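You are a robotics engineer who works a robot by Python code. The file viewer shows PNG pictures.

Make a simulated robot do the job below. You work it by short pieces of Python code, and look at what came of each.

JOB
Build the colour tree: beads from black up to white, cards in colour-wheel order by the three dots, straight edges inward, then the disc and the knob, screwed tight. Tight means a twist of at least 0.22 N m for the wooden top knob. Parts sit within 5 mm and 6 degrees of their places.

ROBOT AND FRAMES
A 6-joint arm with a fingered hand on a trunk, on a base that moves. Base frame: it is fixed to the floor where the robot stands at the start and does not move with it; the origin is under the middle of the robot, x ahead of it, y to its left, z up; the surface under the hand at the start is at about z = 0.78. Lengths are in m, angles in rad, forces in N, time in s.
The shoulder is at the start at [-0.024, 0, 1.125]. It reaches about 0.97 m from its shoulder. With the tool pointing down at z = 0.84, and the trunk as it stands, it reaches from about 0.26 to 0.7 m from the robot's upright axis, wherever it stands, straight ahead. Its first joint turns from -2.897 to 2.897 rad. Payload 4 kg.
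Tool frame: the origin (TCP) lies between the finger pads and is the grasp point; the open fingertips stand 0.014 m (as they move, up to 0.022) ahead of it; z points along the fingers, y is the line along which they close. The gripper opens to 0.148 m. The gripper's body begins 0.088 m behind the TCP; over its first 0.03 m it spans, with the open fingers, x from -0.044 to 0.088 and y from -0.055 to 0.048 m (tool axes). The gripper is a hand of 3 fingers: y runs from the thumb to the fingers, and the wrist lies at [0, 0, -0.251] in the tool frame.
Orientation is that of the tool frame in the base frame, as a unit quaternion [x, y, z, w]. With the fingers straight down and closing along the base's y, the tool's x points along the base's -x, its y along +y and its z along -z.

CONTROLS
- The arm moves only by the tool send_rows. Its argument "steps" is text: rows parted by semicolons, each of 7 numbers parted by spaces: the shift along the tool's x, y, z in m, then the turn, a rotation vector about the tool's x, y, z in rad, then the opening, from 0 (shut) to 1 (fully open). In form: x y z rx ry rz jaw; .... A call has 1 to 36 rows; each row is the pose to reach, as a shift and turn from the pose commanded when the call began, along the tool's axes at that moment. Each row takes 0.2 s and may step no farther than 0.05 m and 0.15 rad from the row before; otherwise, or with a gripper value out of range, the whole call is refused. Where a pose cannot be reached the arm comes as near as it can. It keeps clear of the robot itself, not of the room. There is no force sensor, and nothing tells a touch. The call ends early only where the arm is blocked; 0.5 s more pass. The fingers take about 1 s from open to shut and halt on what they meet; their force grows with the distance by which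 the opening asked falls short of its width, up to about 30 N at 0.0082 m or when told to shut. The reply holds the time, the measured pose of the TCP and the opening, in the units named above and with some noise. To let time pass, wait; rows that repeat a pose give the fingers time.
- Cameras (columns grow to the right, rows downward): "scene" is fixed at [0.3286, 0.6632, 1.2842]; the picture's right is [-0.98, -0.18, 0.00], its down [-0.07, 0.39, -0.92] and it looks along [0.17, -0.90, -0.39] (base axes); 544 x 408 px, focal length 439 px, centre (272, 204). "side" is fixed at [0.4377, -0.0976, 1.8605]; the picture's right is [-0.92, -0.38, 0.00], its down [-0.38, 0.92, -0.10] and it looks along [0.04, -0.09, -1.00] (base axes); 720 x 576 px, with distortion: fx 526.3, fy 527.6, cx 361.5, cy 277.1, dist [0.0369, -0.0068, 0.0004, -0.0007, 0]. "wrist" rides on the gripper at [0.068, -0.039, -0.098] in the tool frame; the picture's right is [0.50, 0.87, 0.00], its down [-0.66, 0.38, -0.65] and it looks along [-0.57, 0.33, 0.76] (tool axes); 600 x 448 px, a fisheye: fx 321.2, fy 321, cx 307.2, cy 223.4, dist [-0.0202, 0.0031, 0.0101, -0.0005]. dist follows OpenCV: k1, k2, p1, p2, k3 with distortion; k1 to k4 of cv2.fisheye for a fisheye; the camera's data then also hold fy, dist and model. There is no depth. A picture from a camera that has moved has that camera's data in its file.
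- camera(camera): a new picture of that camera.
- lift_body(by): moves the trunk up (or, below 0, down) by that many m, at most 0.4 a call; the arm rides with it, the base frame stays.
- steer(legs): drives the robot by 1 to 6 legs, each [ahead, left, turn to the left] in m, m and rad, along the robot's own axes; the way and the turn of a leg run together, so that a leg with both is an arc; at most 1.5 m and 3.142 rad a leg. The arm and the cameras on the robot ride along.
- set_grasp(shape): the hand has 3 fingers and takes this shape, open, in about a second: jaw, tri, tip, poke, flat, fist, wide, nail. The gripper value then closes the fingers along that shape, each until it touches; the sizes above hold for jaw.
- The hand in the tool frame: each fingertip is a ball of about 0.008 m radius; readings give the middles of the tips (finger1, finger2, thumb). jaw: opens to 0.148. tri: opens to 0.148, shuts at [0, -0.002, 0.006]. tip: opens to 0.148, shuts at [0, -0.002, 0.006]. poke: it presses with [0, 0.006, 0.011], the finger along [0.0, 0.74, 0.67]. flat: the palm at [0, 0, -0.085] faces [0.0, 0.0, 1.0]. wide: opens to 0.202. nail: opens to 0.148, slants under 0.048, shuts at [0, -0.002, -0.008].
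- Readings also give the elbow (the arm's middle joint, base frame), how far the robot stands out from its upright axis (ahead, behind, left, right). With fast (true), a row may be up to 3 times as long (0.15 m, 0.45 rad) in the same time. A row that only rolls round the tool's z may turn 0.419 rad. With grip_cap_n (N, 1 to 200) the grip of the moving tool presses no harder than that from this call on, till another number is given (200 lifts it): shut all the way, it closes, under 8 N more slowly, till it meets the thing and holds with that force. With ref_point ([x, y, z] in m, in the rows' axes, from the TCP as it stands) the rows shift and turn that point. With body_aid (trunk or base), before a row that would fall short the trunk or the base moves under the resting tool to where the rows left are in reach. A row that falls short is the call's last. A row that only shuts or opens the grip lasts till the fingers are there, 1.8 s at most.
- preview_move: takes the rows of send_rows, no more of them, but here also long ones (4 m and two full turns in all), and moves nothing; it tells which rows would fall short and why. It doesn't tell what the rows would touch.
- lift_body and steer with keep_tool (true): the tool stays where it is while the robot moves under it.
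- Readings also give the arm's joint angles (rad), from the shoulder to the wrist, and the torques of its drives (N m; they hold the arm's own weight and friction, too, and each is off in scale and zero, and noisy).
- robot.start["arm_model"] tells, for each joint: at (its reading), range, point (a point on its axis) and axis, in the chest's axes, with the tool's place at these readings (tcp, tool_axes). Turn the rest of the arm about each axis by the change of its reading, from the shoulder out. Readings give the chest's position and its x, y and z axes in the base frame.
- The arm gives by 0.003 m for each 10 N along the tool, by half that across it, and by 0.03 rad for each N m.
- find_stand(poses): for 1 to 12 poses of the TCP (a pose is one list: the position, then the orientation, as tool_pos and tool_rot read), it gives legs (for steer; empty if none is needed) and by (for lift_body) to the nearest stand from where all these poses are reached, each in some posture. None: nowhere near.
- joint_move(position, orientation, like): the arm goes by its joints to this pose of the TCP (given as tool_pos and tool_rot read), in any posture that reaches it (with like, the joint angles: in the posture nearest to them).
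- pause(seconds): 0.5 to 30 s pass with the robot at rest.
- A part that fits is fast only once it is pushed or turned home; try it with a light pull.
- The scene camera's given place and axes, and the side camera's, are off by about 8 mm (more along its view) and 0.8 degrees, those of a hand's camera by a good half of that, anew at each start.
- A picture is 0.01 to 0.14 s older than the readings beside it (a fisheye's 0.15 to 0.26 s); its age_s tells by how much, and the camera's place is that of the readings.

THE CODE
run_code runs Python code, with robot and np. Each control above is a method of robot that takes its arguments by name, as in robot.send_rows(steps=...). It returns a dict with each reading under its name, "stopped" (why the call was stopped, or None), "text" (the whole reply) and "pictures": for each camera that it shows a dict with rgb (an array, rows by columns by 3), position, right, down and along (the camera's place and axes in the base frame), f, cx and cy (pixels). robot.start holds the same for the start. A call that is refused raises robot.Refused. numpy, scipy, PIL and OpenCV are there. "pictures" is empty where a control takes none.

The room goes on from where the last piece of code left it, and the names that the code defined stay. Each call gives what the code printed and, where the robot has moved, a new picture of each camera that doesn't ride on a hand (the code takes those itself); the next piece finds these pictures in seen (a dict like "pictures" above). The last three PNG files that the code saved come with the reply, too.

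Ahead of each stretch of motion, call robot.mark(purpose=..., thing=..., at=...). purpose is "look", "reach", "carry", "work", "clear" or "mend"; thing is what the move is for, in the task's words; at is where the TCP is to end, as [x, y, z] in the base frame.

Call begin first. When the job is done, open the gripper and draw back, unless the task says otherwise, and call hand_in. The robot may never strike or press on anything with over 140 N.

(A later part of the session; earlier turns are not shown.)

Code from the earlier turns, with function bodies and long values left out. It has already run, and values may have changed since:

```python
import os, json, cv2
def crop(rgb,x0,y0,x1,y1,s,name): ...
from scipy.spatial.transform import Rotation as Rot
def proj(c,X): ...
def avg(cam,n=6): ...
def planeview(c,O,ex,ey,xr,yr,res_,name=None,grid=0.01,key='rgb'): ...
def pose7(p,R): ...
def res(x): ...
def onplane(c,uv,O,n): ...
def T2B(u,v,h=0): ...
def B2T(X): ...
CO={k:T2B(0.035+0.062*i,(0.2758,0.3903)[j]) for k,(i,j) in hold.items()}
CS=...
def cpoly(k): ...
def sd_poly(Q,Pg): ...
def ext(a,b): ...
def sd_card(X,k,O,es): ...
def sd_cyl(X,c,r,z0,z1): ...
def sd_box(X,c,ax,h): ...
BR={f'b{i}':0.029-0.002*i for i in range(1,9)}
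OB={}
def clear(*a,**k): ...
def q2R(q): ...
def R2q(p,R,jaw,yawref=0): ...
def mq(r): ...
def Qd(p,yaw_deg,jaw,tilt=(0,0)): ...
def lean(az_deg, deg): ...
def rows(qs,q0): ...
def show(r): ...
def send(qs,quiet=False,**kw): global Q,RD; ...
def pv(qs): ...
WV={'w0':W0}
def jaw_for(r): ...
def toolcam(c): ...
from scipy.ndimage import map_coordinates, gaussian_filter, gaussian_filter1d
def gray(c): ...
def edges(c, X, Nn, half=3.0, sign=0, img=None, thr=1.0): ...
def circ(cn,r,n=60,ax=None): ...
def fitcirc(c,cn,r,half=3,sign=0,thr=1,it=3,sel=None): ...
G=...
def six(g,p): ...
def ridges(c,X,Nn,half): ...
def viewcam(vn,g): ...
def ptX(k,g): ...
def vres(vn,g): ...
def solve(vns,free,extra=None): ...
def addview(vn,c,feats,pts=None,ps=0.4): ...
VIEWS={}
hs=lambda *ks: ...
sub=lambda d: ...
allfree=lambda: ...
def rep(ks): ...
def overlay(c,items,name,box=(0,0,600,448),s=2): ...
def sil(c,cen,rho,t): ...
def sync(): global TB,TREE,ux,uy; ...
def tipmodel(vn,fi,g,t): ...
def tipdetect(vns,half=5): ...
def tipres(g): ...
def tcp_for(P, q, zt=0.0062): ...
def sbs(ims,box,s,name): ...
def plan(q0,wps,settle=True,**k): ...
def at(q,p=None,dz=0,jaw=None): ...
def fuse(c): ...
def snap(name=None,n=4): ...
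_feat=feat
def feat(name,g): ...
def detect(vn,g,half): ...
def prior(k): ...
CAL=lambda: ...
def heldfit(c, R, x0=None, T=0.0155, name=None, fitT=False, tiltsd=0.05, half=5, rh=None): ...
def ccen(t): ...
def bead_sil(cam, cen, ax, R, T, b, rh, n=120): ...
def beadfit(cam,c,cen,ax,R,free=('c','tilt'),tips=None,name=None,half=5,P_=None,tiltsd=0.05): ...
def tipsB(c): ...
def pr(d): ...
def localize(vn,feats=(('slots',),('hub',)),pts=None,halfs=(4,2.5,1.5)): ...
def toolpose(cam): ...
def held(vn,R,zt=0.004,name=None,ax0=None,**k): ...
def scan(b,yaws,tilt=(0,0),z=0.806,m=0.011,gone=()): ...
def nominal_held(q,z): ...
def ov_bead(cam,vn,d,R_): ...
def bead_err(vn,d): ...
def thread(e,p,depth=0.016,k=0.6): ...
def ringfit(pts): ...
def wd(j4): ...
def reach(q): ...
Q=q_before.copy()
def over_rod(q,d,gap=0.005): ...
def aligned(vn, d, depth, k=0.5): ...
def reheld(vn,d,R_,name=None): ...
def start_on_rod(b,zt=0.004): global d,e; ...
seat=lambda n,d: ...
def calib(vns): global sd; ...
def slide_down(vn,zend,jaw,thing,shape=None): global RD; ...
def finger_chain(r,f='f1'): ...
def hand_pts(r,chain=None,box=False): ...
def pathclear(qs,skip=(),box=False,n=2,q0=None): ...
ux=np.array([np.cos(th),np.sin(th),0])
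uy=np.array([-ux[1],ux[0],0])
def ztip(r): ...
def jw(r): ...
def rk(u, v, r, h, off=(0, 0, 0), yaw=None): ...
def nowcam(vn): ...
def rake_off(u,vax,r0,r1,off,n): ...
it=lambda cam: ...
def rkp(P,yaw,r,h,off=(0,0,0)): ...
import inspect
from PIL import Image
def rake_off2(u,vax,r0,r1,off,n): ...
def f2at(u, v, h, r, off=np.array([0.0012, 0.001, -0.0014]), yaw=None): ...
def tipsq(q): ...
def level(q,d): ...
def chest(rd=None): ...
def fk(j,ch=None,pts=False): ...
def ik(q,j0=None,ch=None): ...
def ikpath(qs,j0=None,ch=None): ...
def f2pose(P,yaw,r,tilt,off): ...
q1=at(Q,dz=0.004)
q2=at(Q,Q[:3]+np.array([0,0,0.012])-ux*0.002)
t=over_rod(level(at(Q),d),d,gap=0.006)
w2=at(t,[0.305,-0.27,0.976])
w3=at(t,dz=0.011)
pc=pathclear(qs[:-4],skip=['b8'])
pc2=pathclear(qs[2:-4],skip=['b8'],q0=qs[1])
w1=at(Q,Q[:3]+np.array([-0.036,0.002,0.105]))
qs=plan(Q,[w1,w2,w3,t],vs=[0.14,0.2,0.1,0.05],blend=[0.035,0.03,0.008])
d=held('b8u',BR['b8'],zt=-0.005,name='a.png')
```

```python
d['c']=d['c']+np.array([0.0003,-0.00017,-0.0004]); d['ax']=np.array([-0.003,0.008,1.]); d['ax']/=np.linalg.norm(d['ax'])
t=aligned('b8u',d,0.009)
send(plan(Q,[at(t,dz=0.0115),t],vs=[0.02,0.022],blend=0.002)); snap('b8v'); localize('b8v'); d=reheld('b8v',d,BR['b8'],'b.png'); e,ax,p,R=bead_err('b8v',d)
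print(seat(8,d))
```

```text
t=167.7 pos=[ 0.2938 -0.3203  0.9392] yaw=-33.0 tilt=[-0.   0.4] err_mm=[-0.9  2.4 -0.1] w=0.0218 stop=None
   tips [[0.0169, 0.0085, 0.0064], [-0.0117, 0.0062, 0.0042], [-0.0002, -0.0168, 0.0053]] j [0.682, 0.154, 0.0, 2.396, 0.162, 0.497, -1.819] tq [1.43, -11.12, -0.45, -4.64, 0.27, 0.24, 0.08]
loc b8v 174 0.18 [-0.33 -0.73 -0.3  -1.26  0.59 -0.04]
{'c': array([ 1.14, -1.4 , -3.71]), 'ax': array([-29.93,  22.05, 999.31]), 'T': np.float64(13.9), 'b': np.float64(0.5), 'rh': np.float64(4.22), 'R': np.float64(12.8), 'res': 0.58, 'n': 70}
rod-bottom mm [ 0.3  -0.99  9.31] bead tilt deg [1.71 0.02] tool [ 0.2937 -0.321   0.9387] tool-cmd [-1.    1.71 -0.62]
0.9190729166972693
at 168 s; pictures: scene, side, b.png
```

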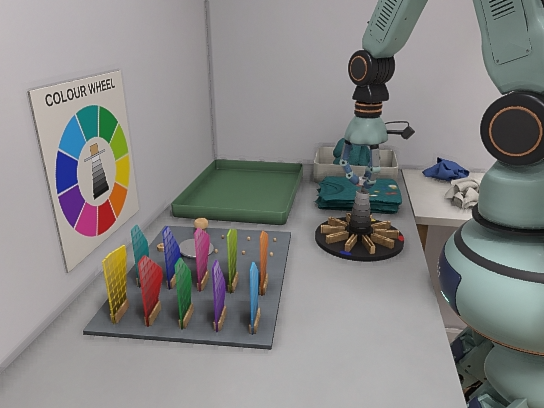

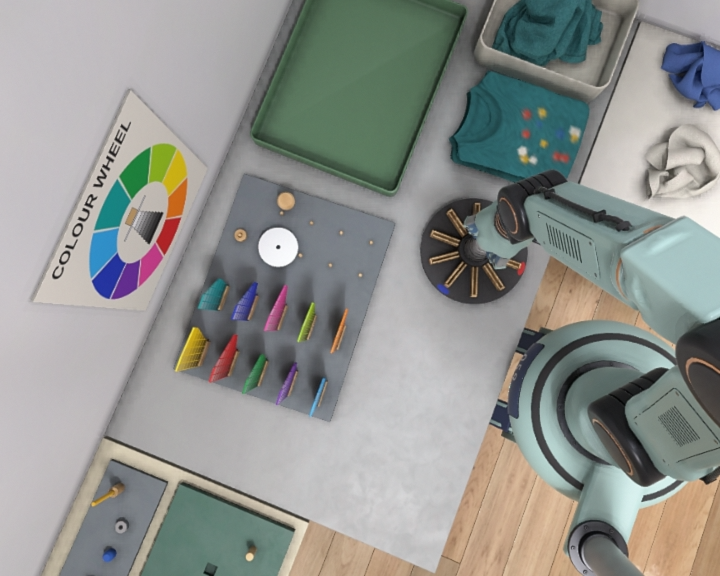

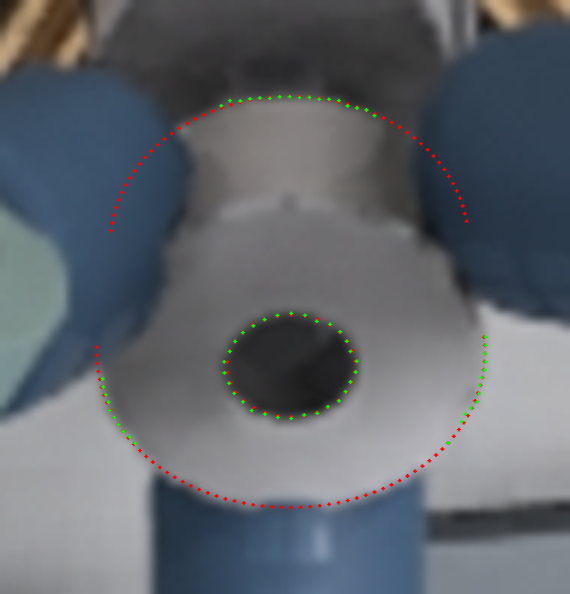

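```python
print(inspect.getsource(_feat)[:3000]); print({k:round(float(v),5) for k,v in G.items() if '_' not in k and not k.startswith('P')})
ims=[]
for vn in ('b1w','b2r','b3r','b6w','b7w'):
    c=WV[vn]; cam=viewcam(vn,G) if vn in VIEWS else nowcam(vn); print(vn,cam['position'].round(3),np.degrees(np.arctan2(cam['position'][1]-G['ty'],cam['position'][0]-G['tx'])).round(1))
crop(WV['b7w']['rgb'],235,0,435,110,6,'a.png'); crop(WV['b2r']['rgb'],200,0,440,130,5,'b.png')
```

```text
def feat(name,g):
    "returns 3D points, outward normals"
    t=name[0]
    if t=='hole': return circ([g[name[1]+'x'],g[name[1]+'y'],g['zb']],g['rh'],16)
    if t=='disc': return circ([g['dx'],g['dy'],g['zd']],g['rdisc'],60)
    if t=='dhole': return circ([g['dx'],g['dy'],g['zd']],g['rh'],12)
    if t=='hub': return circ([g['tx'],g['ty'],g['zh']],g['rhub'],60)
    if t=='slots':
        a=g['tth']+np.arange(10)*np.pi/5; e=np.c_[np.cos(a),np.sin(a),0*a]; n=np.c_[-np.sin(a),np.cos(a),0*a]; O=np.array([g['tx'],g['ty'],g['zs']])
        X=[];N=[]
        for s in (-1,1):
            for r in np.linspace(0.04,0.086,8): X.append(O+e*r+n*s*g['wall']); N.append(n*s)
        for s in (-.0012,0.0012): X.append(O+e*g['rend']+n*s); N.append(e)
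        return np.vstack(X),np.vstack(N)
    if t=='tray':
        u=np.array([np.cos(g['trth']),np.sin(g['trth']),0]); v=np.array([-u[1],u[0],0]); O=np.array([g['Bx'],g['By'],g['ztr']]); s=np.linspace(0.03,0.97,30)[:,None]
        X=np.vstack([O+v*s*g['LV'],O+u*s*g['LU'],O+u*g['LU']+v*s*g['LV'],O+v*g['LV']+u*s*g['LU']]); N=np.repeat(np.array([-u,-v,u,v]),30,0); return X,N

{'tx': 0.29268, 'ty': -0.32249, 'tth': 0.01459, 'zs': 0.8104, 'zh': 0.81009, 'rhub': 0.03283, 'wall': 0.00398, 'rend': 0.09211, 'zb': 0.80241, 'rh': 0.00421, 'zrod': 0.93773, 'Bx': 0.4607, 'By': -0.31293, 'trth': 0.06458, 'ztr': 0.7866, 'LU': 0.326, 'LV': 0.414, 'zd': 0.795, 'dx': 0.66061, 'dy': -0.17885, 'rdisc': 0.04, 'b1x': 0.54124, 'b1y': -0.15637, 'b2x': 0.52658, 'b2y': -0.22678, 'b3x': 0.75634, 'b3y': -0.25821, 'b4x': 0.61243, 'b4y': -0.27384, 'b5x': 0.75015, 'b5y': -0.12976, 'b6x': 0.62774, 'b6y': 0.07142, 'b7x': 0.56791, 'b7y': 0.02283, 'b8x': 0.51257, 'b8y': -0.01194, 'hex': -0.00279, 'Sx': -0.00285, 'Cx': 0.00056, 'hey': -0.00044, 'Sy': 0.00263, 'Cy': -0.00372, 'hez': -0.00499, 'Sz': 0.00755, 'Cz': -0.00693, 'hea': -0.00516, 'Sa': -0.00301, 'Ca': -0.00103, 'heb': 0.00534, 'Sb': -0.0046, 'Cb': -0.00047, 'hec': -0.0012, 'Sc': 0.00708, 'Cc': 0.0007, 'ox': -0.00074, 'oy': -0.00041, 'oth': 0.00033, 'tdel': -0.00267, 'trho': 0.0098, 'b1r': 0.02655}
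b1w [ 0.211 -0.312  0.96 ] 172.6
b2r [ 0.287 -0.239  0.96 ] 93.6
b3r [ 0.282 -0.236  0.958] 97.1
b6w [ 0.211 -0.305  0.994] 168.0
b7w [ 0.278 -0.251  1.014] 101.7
at 168 s; pictures: a.png, b.png
```

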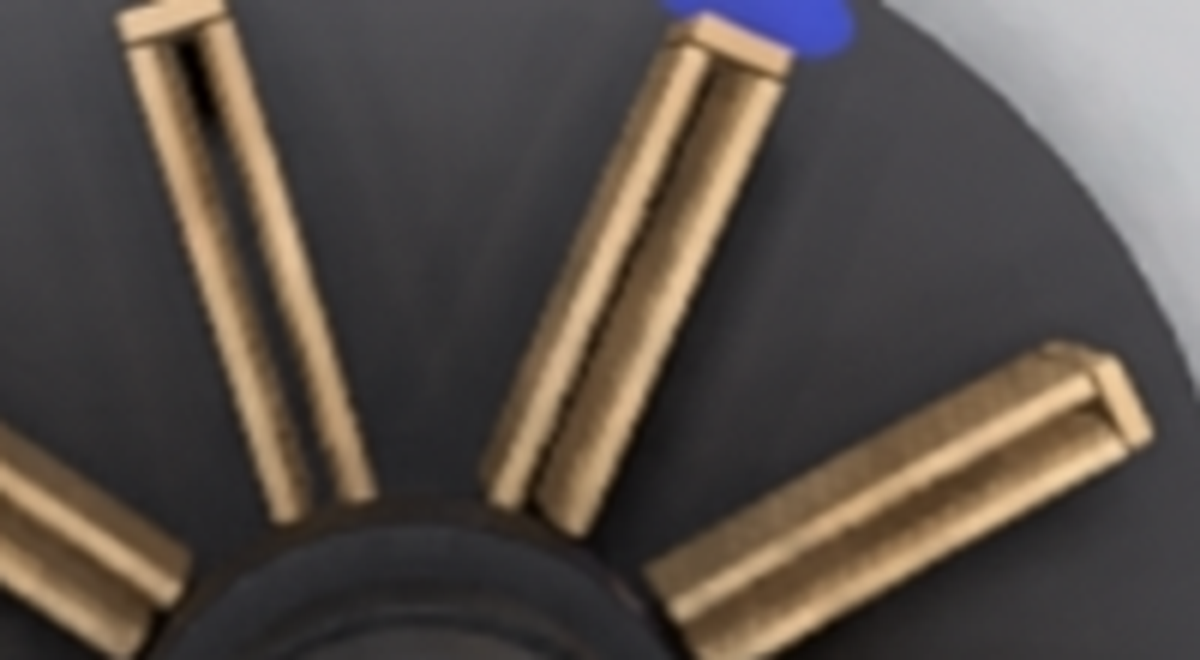

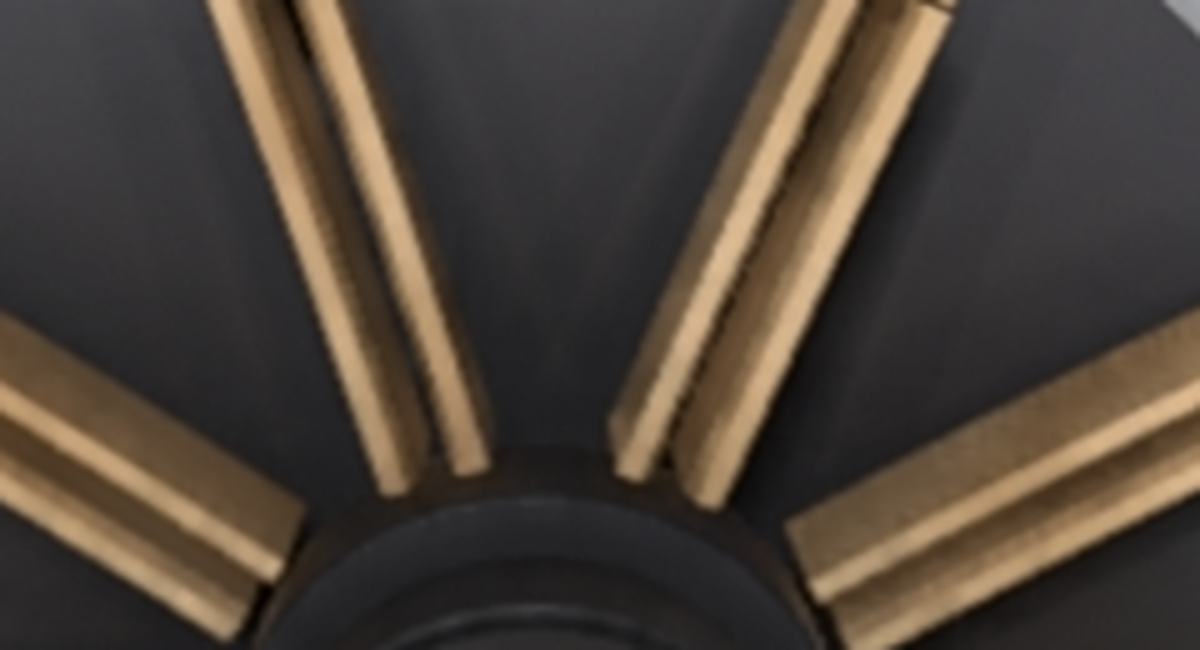

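```python
import matplotlib; matplotlib.use('Agg')
```

```text
Traceback (most recent call last):
  File "code127", line 1, in <module>
    import matplotlib; matplotlib.use('Agg')
    ^^^^^^^^^^^^^^^^^
ModuleNotFoundError: No module named 'matplotlib'
at 168 s; pictures: none, as the robot has not moved
```

```python
def slotframe(k):
    a=G['tth']+k*np.pi/5; return np.array([G['tx'],G['ty'],G['zs']]),np.array([np.cos(a),np.sin(a),0]),np.array([-np.sin(a),np.cos(a),0])
def plot(curves,name,xr,yr,W=1100,H=700,gx=1):
    im=np.full((H,W,3),255,np.uint8); cols=[(255,0,0),(0,150,0),(0,0,255),(200,0,200),(0,160,160),(120,120,0),(0,0,0),(255,128,0)]
    fx=lambda x:((np.asarray(x)-xr[0])/(xr[1]-xr[0])*W); fy=lambda y:(H-(np.asarray(y)-yr[0])/(yr[1]-yr[0])*H)
    for g in np.arange(np.ceil(xr[0]/gx)*gx,xr[1],gx): cv2.line(im,(int(fx(g)),0),(int(fx(g)),H),(220,220,220),1); cv2.putText(im,f'{g:g}',(int(fx(g)),H-4),0,0.4,(0,0,0),1)
    for i,(x,y,l) in enumerate(curves):
        cv2.polylines(im,[np.c_[fx(x),fy(y)].astype(np.int32)],False,cols[i%8],1,cv2.LINE_AA); cv2.putText(im,l,(10,15+16*i),0,0.5,cols[i%8],1)
    Image.fromarray(im).save(name)
cur=[]; ys=np.arange(-9,9,0.1)
for vn,k in (('b7w',3),('b2r',3),('b3r',3),('b1w',5),('b6w',5),('b8u',5),('b7v',3)):
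    if vn not in VIEWS: localize(vn)
    cam=viewcam(vn,G); O,er,n=slotframe(k); rs=np.linspace(0.042,0.065,24)
    X=O+rs[:,None,None]*er+ys[None,:,None]*1e-3*n; uv=proj(cam,X.reshape(-1,3))
    pr_=map_coordinates(WV[vn]['rgbf'][...,0],[uv[:,1],uv[:,0]],order=3,mode='nearest').reshape(len(rs),-1).mean(0)
    D=cam['position']-O; cur.append((ys,pr_,f'{vn} slope {D@n/D[2]:.3f}'))
plot(cur,'a.png',(-9,9),(0,255))
vn='b1w'; O,er,n=slotframe(5); planeview(viewcam(vn,G)|{'rgb':WV[vn]['rgb']},O,er,n,(0.025,0.07),(-0.012,0.012),0.00004,'b.png',grid=0)
```

```text
loc b7w 160 0.18 [ 0.33  0.44 -0.18  0.48 -0.82  0.16]
loc b3r 149 0.2 [ 0.38  0.95 -0.8   1.08 -0.32 -0.63]
loc b6w 148 0.19 [-0.73 -0.78 -0.04 -1.06  0.43  0.1 ]
at 168 s; pictures: a.png, b.png
```

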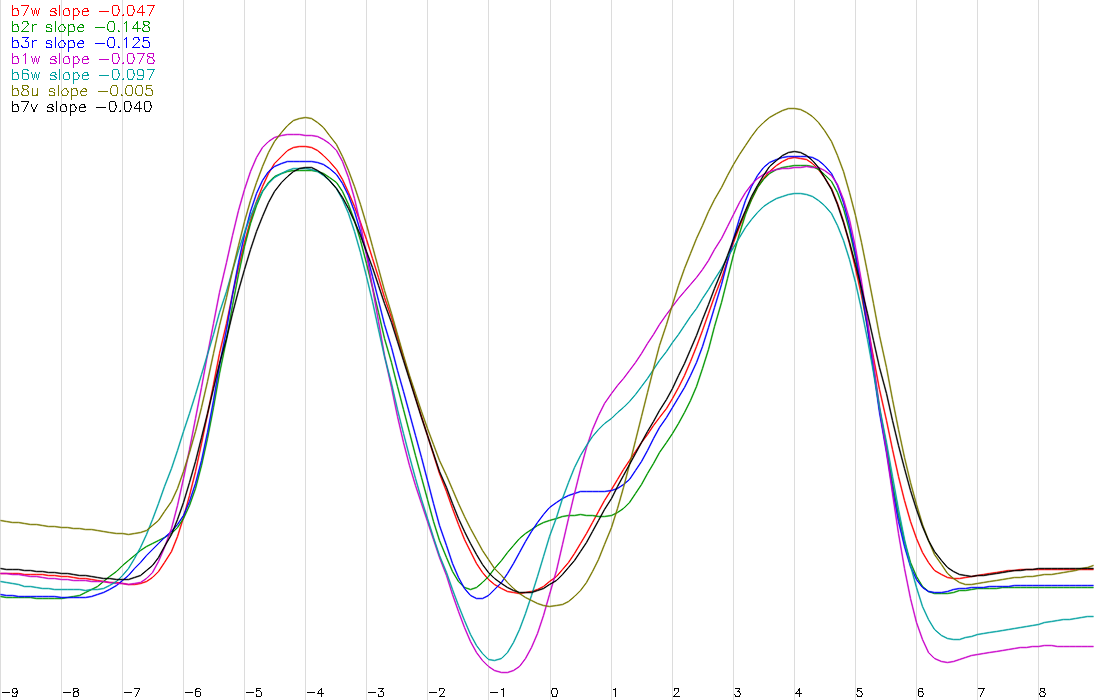

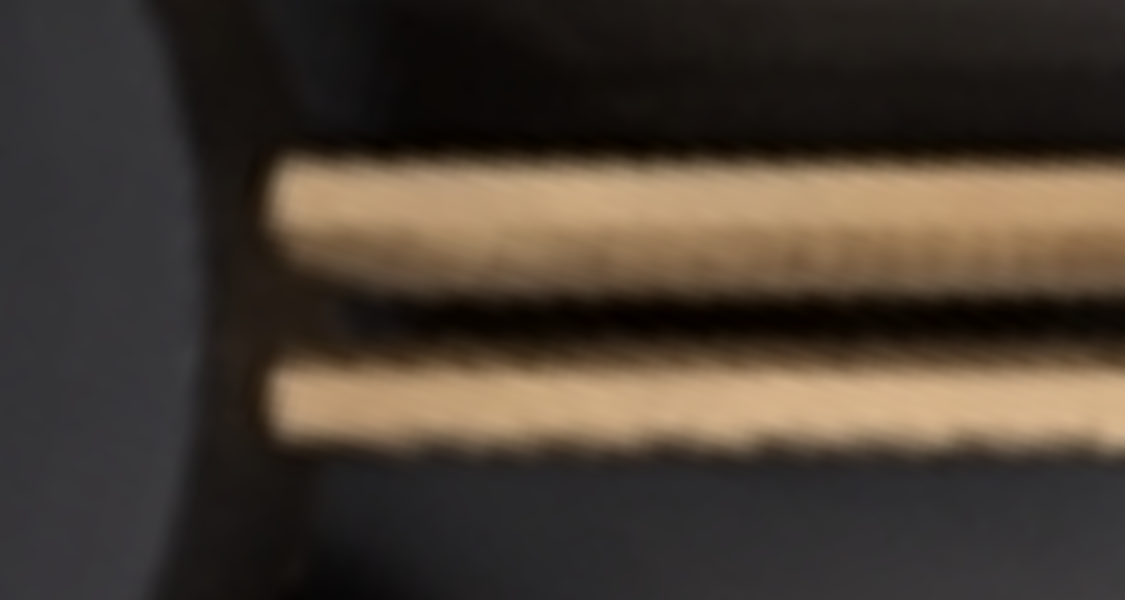

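```python
e=e*np.array([0.8,0.85,1])
slide_down('b8v',0.9238,1.0,'white bead',shape='jaw'); SPAN=0.074
snap('b8w'); Image.fromarray(WV['b8w']['rgb']).resize((1200,896)).save('b.png')
Sn=avg('scene'); crop(Sn['rgb'],330,160,400,240,11,'a.png')
```

```text
z err at step 1.2 [1.7, -11.16, -0.61, -4.91, 0.21, 0.0, 0.08]
t=170.0 pos=[ 0.2928 -0.322   0.9249] yaw=-33.0 tilt=[-0.   0.4] err_mm=[-1.5  1.3  1.1] w=0.0221 stop=None
   tips [[0.0169, 0.0085, 0.0064], [-0.0109, 0.0071, 0.0038], [-0.0002, -0.0175, 0.0042]] j [0.682, 0.197, 0.0, 2.403, 0.18, 0.45, -1.838] tq [2.39, -11.31, -0.83, -4.31, 0.26, -0.02, 0.04]
t=170.9 pos=[ 0.2928 -0.322   0.925 ] yaw=-33.0 tilt=[-0.   0.4] err_mm=[-1.5  1.3  1.2] w=0.1398 stop=None
   tips [[0.0677, 0.039, 0.0063], [-0.0676, 0.0392, 0.0074], [-0.0001, -0.0798, 0.0074]] j [0.682, 0.197, 0.0, 2.403, 0.18, 0.449, -1.838] tq [1.36, -11.56, -0.72, -4.43, 0.18, 0.01, 0.08]
at 171 s; pictures: scene, side, b.png, a.png
```

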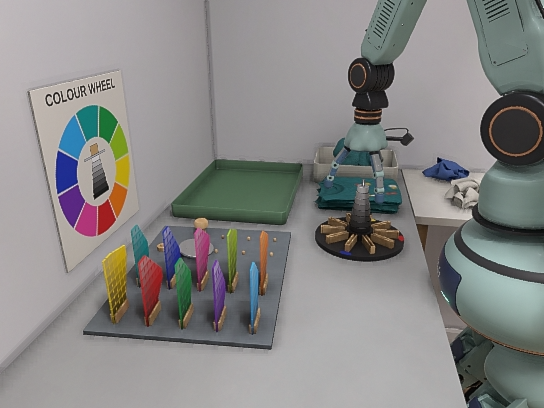

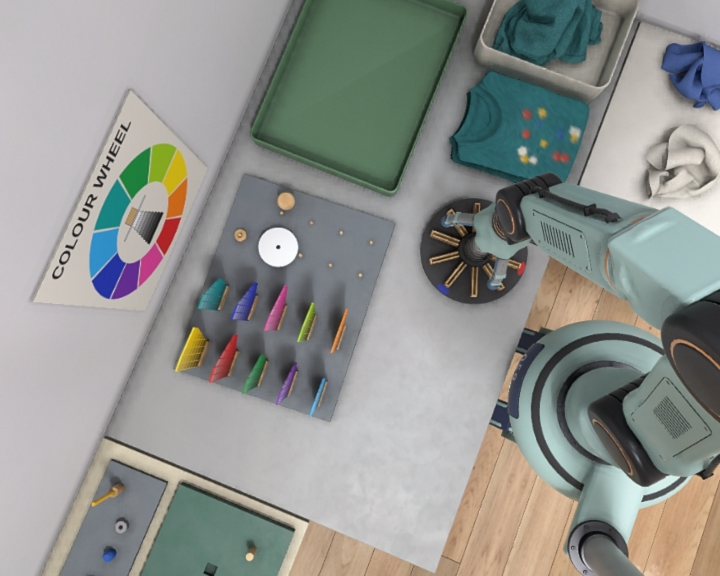

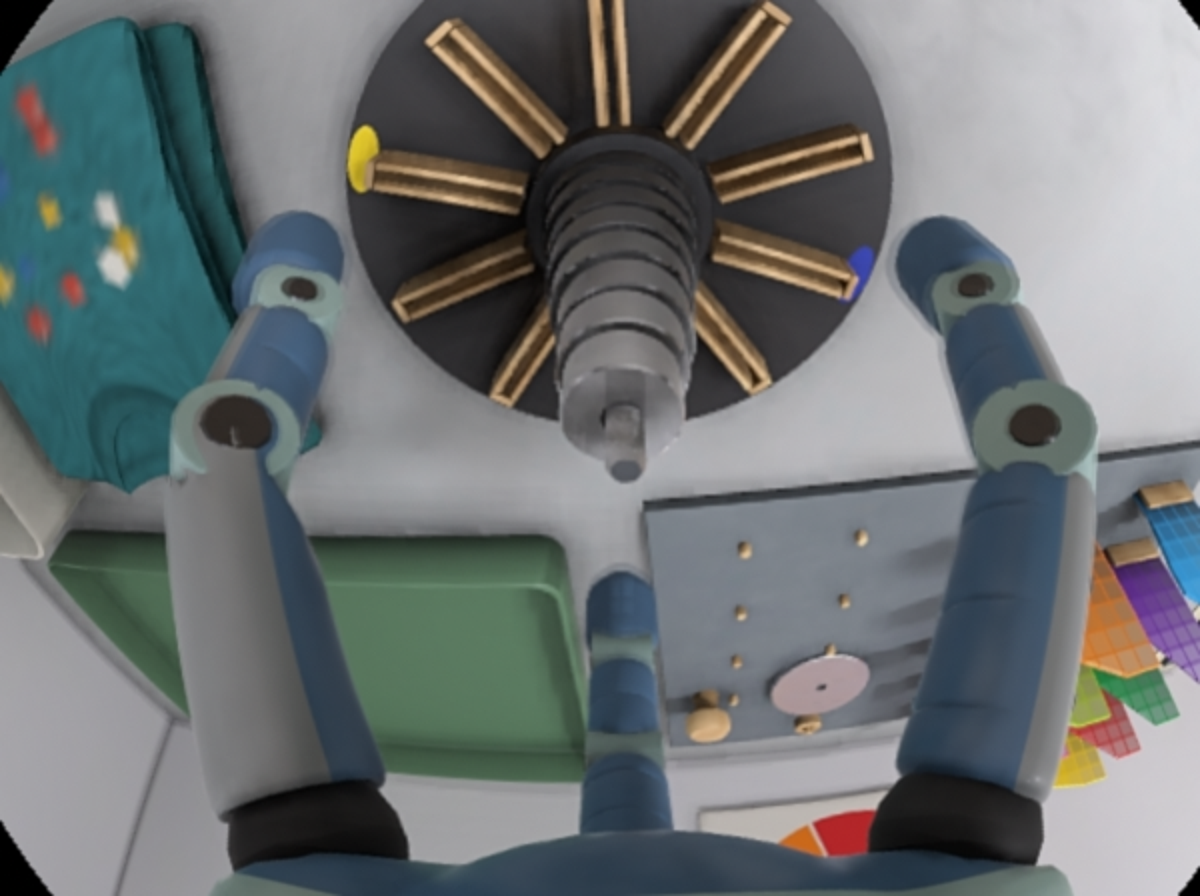

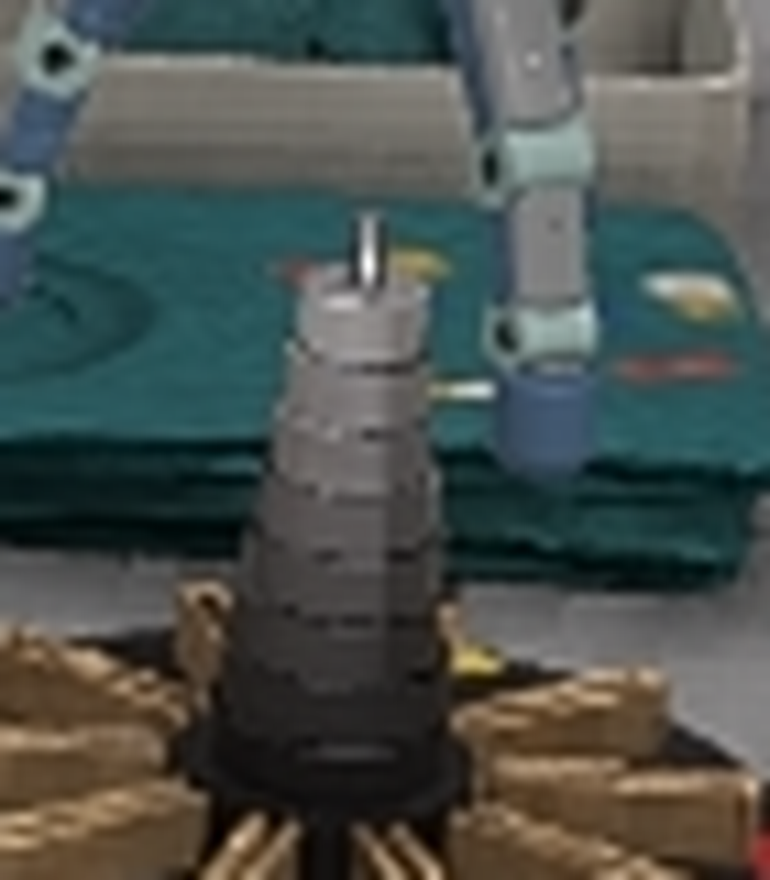

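```python
localize('b8w'); cam=viewcam('b8w',G)
X,N=circ([G['tx'],G['ty'],0.922],0.0125,40); overlay(WV['b8w'],[(proj(cam,X),(255,0,0)),(proj(cam,circ([G['tx'],G['ty'],0.922],0.0042,16)[0]),(255,255,0)),(proj(cam,circ([G['tx'],G['ty'],G['zrod']],0.003,16)[0]),(0,255,0))],'a.png',(260,160,360,260),8)
SLOT=dict(teal=0,sky=1,blue=2,purple=3,pink=4,red=5,orange=6,yellow=7,lime=8,green=9)
ORDER=['lime','green','teal','sky','blue','purple','pink','red','orange','yellow']
ZF=0.7915; RIN=0.0337; Y0=-0.0025
def slotO(k):
    O,er,n=slotframe(SLOT[k]); return np.array([O[0],O[1],ZF])+er*RIN,er
def grasp_q(O,es,s,h,jaw,y0=Y0,yawref=None):
    yaw=np.arctan2(es[1],es[0]); q=np.array([0,0,0,yaw,0,0,jaw]); R=q2R(q)
    q[:3]=O+es*s+np.array([0,0,h])-R@np.array([0,y0,0.006]); return q
jj=lambda r:(r-0.008)/0.074
stack=lambda X:np.min([sd_cyl(X,[G['tx'],G['ty']],0.027-0.002*i,0.81+0.014*i,0.824+0.014*i) for i in range(8)],0)
GR={}
for i,k in enumerate(ORDER):
    obs={'rod':OB['rod'],'stack':stack}
    for k2 in ORDER[:i]: obs[k2]=lambda X,k2=k2:sd_card(X,k2,*slotO(k2))
    obs2={k2:OB[k2] for k2 in ORDER[i+1:]}
    best=[]
    for s in np.arange(0.016,0.07,0.002):
        for h in np.arange(0.124,0.08,-0.001):
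            if sd_poly(np.array([[s-0.009,h],[s+0.009,h]]),cpoly(k)).max()<-0.0069: break
        else: continue
        O,es=slotO(k); q=grasp_q(O,es,s,h,0); a=clear(q[:3],q2R(q),0.010,obs=obs,n=1)[0]
        q=grasp_q(O,es,s,h,0,y0=-0.0045); b=clear(q[:3],q2R(q),0.019,obs=obs,n=1)[0]
        q=grasp_q(CO[k],-uy,s,h,0); c_=clear(q[:3],q2R(q),0.026,obs=obs2,n=1)[0] if obs2 else (99,)
        best.append((round(s*1000),round(h*1000),a[0],b[0],b[1][:3],c_[0]))
    print(k,CS[k],best[::2])
```

```text
loc b8w 190 0.18 [ 0.04 -0.36 -0.77 -0.52 -0.02  0.21]
lime (75, 88, 107) [(16, 123, 8.1, 7.4, 'sta', 21.9), (20, 121, 10.2, 9.7, 'sta', 21.3), (24, 119, 13.0, 11.9, 'sta', 20.2), (28, 117, 16.0, 14.4, 'sta', 19.1), (32, 115, 18.8, 17.3, 'sta', 18.2), (36, 113, 21.3, 20.3, 'sta', 18.0), (40, 112, 24.4, 23.4, 'sta', 18.7), (44, 110, 26.9, 26.1, 'sta', 19.0), (48, 108, 29.7, 28.9, 'sta', 19.2), (52, 106, 32.2, 31.6, 'sta', 19.4), (56, 104, 35.0, 34.4, 'sta', 19.6)]
green (65, 55, 76) [(16, 122, 4.9, 1.4, 'lim', 21.6), (20, 116, 4.1, 1.3, 'lim', 18.5), (24, 110, 3.0, 1.1, 'lim', 15.2), (28, 104, 2.6, 1.2, 'lim', 11.9), (32, 98, 2.2, 1.4, 'lim', 9.0), (36, 92, 2.0, 1.6, 'lim', 7.3), (40, 87, 2.6, 1.9, 'lim', 7.3), (44, 81, 2.4, 1.9, 'lim', 7.5)]
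teal (62, 50, 70) [(16, 121, 4.3, 1.0, 'gre', 19.6), (20, 114, 3.2, 0.6, 'gre', 17.4), (24, 107, 1.1, -0.0, 'gre', 13.5), (28, 100, 1.6, 0.7, 'gre', 9.6), (32, 93, 2.7, 2.1, 'gre', 6.3), (36, 86, 3.9, 3.2, 'gre', 4.5)]
sky (66, 74, 93) [(16, 123, 5.3, 1.8, 'tea', 32.9), (20, 119, 5.6, 2.5, 'tea', 30.9), (24, 115, 5.6, 3.1, 'tea', 29.0), (28, 111, 6.0, 4.3, 'tea', 27.6), (32, 107, 7.3, 6.4, 'tea', 26.5), (36, 103, 9.6, 8.9, 'tea', 25.2), (40, 99, 12.1, 11.3, 'tea', 23.9), (44, 96, 14.8, 13.9, 'tea', 23.0), (48, 92, 17.1, 16.3, 'tea', 22.1)]
blue (80, 32, 50) [(16, 121, 4.3, 1.0, 'sky', 21.3), (20, 115, 3.7, 1.1, 'sky', 17.9), (24, 109, 2.3, 0.6, 'sky', 14.6), (28, 103, 2.6, 1.4, 'sky', 11.3), (32, 97, 3.2, 2.4, 'sky', 8.4), (36, 91, 4.3, 3.3, 'sky', 6.7), (40, 85, 4.8, 4.4, 'sky', 5.0)]
purple (72, 38, 58) [(16, 121, 4.3, 1.0, 'blu', 60.5), (20, 115, 3.7, 1.1, 'blu', 54.9), (24, 108, 1.7, 0.2, 'blu', 49.0), (28, 102, 2.4, 1.3, 'blu', 43.6), (32, 95, 3.4, 2.8, 'blu', 38.1), (36, 88, 4.8, 4.0, 'blu', 33.3), (40, 82, 6.2, 5.7, 'blu', 29.8)]
pink (91, 62, 83) [(16, 123, 5.3, 1.8, 'pur', 56.6), (20, 120, 6.0, 2.8, 'pur', 57.1), (24, 117, 6.6, 3.9, 'pur', 57.7), (28, 114, 7.3, 5.2, 'pur', 58.3), (32, 111, 8.9, 7.6, 'pur', 58.9), (36, 108, 11.1, 10.1, 'pur', 59.5), (40, 105, 13.7, 12.8, 'pur', 60.1), (44, 102, 16.3, 15.4, 'pur', 60.7), (48, 99, 18.9, 18.0, 'pur', 61.3), (52, 96, 21.5, 20.6, 'pur', 61.9), (56, 93, 24.1, 23.3, 'pur', 62.5), (60, 90, 26.7, 25.9, 'pur', 63.2), (64, 87, 29.4, 28.5, 'pur', 64.2), (68, 84, 32.0, 31.1, 'pur', 65.5)]
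red (91, 46, 67) [(16, 123, 5.3, 1.8, 'pin', 30.6), (20, 119, 5.6, 2.5, 'pin', 29.6), (24, 115, 5.6, 3.1, 'pin', 28.6), (28, 111, 6.0, 4.3, 'pin', 27.6), (32, 107, 7.0, 5.7, 'pin', 26.5), (36, 103, 8.3, 7.2, 'pin', 25.2), (40, 99, 9.6, 8.5, 'pin', 23.9), (44, 95, 10.8, 10.1, 'pin', 22.8), (48, 91, 12.3, 11.3, 'pin', 21.9), (52, 87, 13.4, 12.8, 'pin', 21.0), (56, 83, 14.7, 14.1, 'pin', 20.3)]
orange (84, 76, 96) [(16, 123, 5.3, 1.8, 'red', 214.0), (20, 121, 6.4, 3.1, 'red', 213.7), (24, 118, 7.1, 4.2, 'red', 213.3), (28, 116, 8.3, 5.9, 'red', 213.0), (32, 114, 10.0, 8.2, 'red', 212.8), (36, 111, 12.1, 10.4, 'red', 212.6), (40, 109, 14.6, 12.9, 'red', 212.6), (44, 106, 16.5, 15.2, 'red', 212.5), (48, 104, 18.9, 17.7, 'red', 212.7), (52, 101, 20.9, 19.8, 'red', 212.8), (56, 99, 23.4, 22.3, 'red', 213.2), (60, 97, 25.8, 24.8, 'red', 213.7), (64, 94, 27.9, 26.9, 'red', 214.1), (68, 92, 30.4, 29.3, 'red', 214.8)]
yellow (81, 110, 117) [(16, 123, -4.6, -8.9, 'lim', 99), (20, 122, -4.0, -9.2, 'lim', 99), (24, 121, -3.2, -7.4, 'lim', 99), (28, 120, -2.4, -7.1, 'lim', 99), (32, 119, -1.5, -5.8, 'lim', 99), (36, 118, 0.1, -4.9, 'lim', 99), (40, 117, 1.9, -3.8, 'lim', 99), (44, 116, 3.5, -2.7, 'lim', 99), (48, 115, 5.0, -1.0, 'lim', 99), (52, 114, 6.7, 1.0, 'lim', 99), (56, 113, 7.9, 2.7, 'lim', 99), (60, 112, 9.4, 4.4, 'lim', 99), (64, 111, 11.2, 6.5, 'lim', 99)]
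at 171 s; pictures: a.png
```

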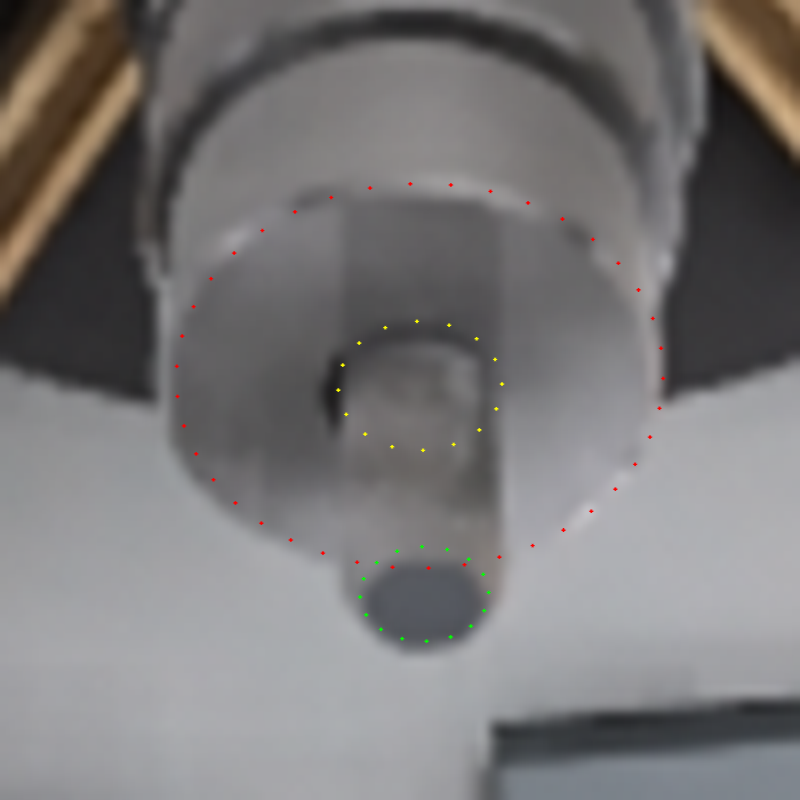

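```python
GR=dict(lime=(0.030,0.116),green=(0.018,0.119),teal=(0.017,0.119),sky=(0.028,0.111),blue=(0.017,0.119),purple=(0.017,0.119),pink=(0.031,0.112),red=(0.030,0.109),orange=(0.032,0.114),yellow=(0.060,0.112))
OB['stack']=stack
def near(q,ref):
    q=q.copy(); q[3]=ref+(q[3]-ref+np.pi)%(2*np.pi)-np.pi; return q
k='lime'; off=np.array([0.001,0.001,-0.001])
g=grasp_q(CO[k],-uy,*GR[k],jj(0.027),y0=-0.0045); g[:3]-=off
hv=at(g,dz=0.016); hi=at(g,[g[0]-0.008,g[1]-0.008,0.968]); up=at(Q,dz=0.968-Q[2],jaw=0.85); up[4:6]=0
qs=plan(Q,[up,hi,hv],vs=[0.16,0.22,0.1],blend=[0.025,0.022])
print(len(qs),pathclear(qs),pv(qs),hv)
robot.mark(purpose='reach',thing='lime card',at=g[:3].round(3).tolist())
assert pathclear(qs)[0][0]>4
send(qs); snap(k+'h'); Image.fromarray(WV[k+'h']['rgb']).resize((1200,896)).save('b.png')
```

```text
14 [(5.2, 'lime', 'f1'), (14.3, 'rod', 'th'), (25.7, 'orange', 'th'), (29.3, 'stack', 'th')] every row is in reach [ 0.5462 -0.0587  0.927  -1.503   0.      0.      0.2568]
t=174.2 pos=[ 0.5462 -0.0581  0.9268] yaw=-86.2 tilt=[ 0.1 -0.1] err_mm=[-0.   0.6 -0.2] w=0.0367 stop=None
   tips [[0.0231, 0.0134, 0.0057], [-0.0224, 0.013, 0.006], [-0.0002, -0.0271, 0.0061]] j [-0.122, 0.497, 0.0, 1.772, -0.024, 0.74, 0.073] tq [0.4, -18.85, -1.11, -5.95, 0.25, 0.01, 0.07]
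at 174 s; pictures: scene, side, b.png
```

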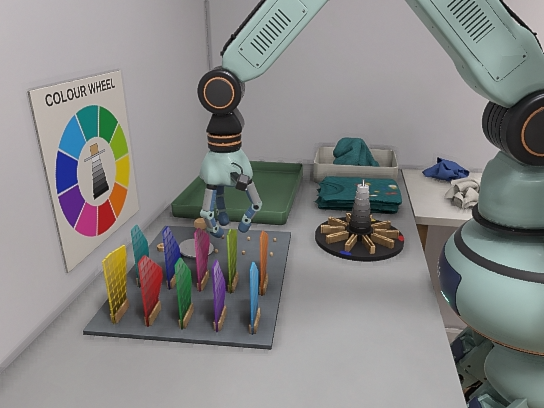

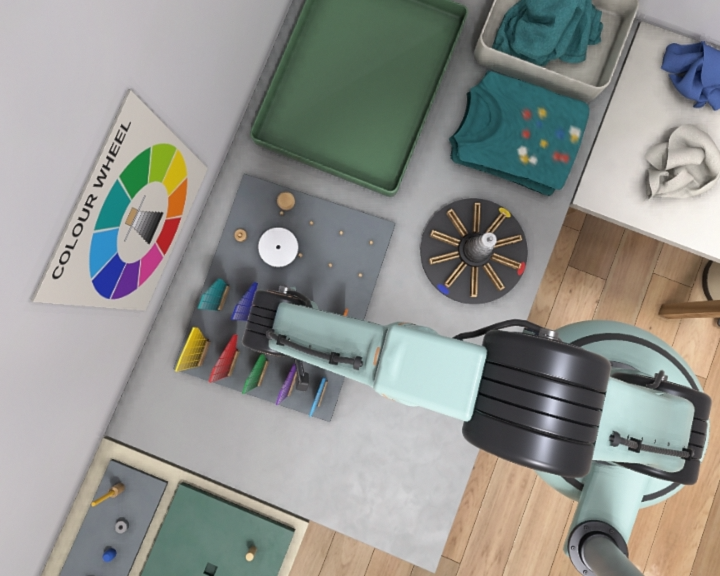

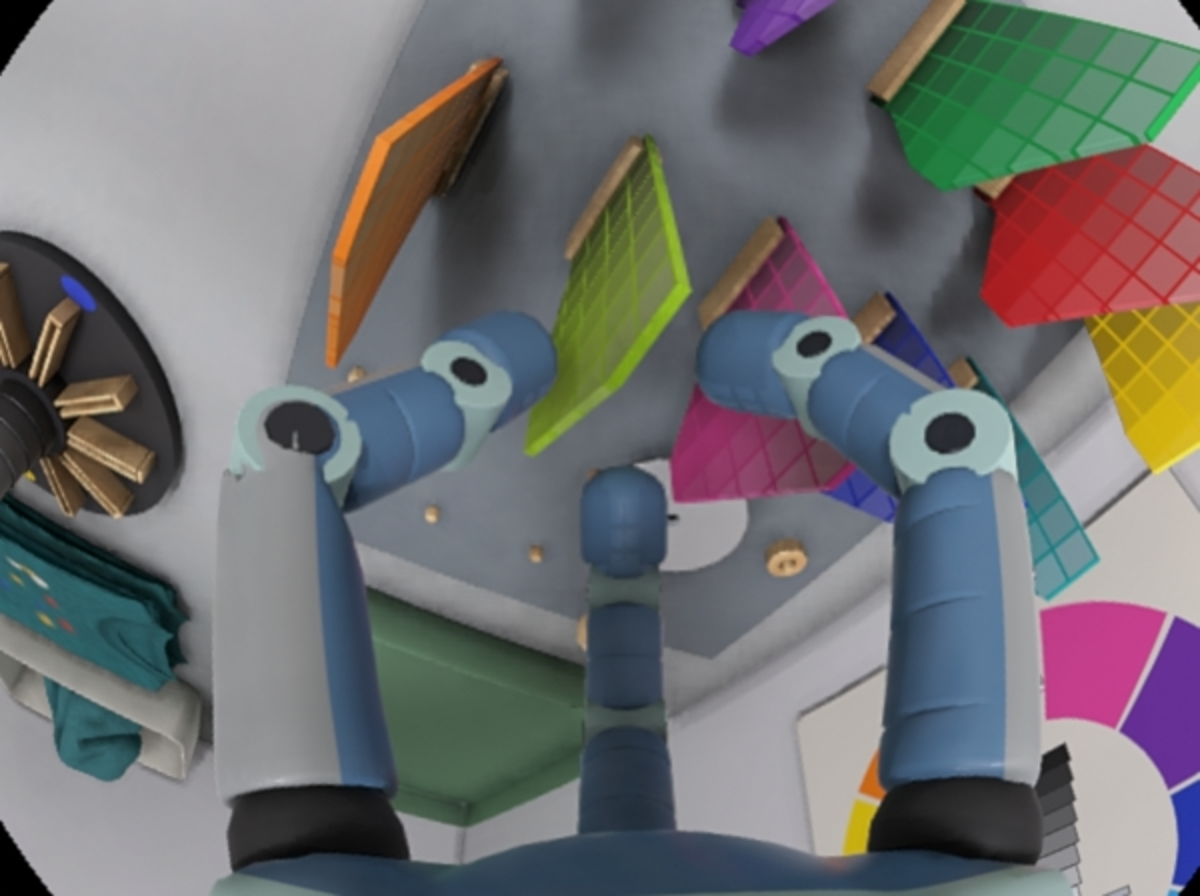

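```python
CT_=0.003
def cardR(es,rv=(0,0,0)):
    R=np.c_[es,np.cross([0,0,1.],es),[0,0,1.]]; return R@Rot.from_rotvec(rv).as_matrix()   # columns: along, normal, up
def card_sil(cam,k,O,R,T=None,poly=None,step=0.003,hmin=-1,ends=0.002):
    T=CT_ if T is None else T; P=cpoly(k) if poly is None else poly; P0=cpoly(k); X=[];N=[];Tg=[];I=[]; sg=np.sign((cam['position']-O)@R[:,1])
    for i,(a,b,a0,b0) in enumerate(zip(P,np.roll(P,-1,0),P0,np.roll(P0,-1,0))):
        L=np.linalg.norm(b0-a0); n=max(2,int(L/step)); ts=np.linspace(ends/L,1-ends/L,n); t2=(b-a)/np.linalg.norm(b-a)
        tg=R[:,0]*t2[0]+R[:,2]*t2[1]; m=R[:,0]*t2[1]-R[:,2]*t2[0]
        p2=a+ts[:,None]*(b-a); x=O+p2[:,:1]*R[:,0]+p2[:,1:]*R[:,2]
        far=((cam['position']-x[0])@m)>0
        X.append(x+R[:,1]*sg*T/2*(-1 if far else 1)); Tg+= [tg]*n; N+=[m]*n; I+=[i]*n
    return np.vstack(X),np.array(N),np.array(Tg),np.array(I)
c=WV['limeh']; cam=nowcam('limeh'); its=[]
for k2 in ('lime','orange','pink','green'):
    X,N,Tg,I=card_sil(cam,k2,CO[k2],cardR(-uy)); its.append((proj(cam,X),(255,0,0) if k2!='orange' else (0,0,255)))
overlay(c,its,'a.png',(150,15,440,260),4); crop(c['rgb'],255,55,355,235,6,'b.png')
```

```text
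at 174 s; pictures: a.png, b.png
```

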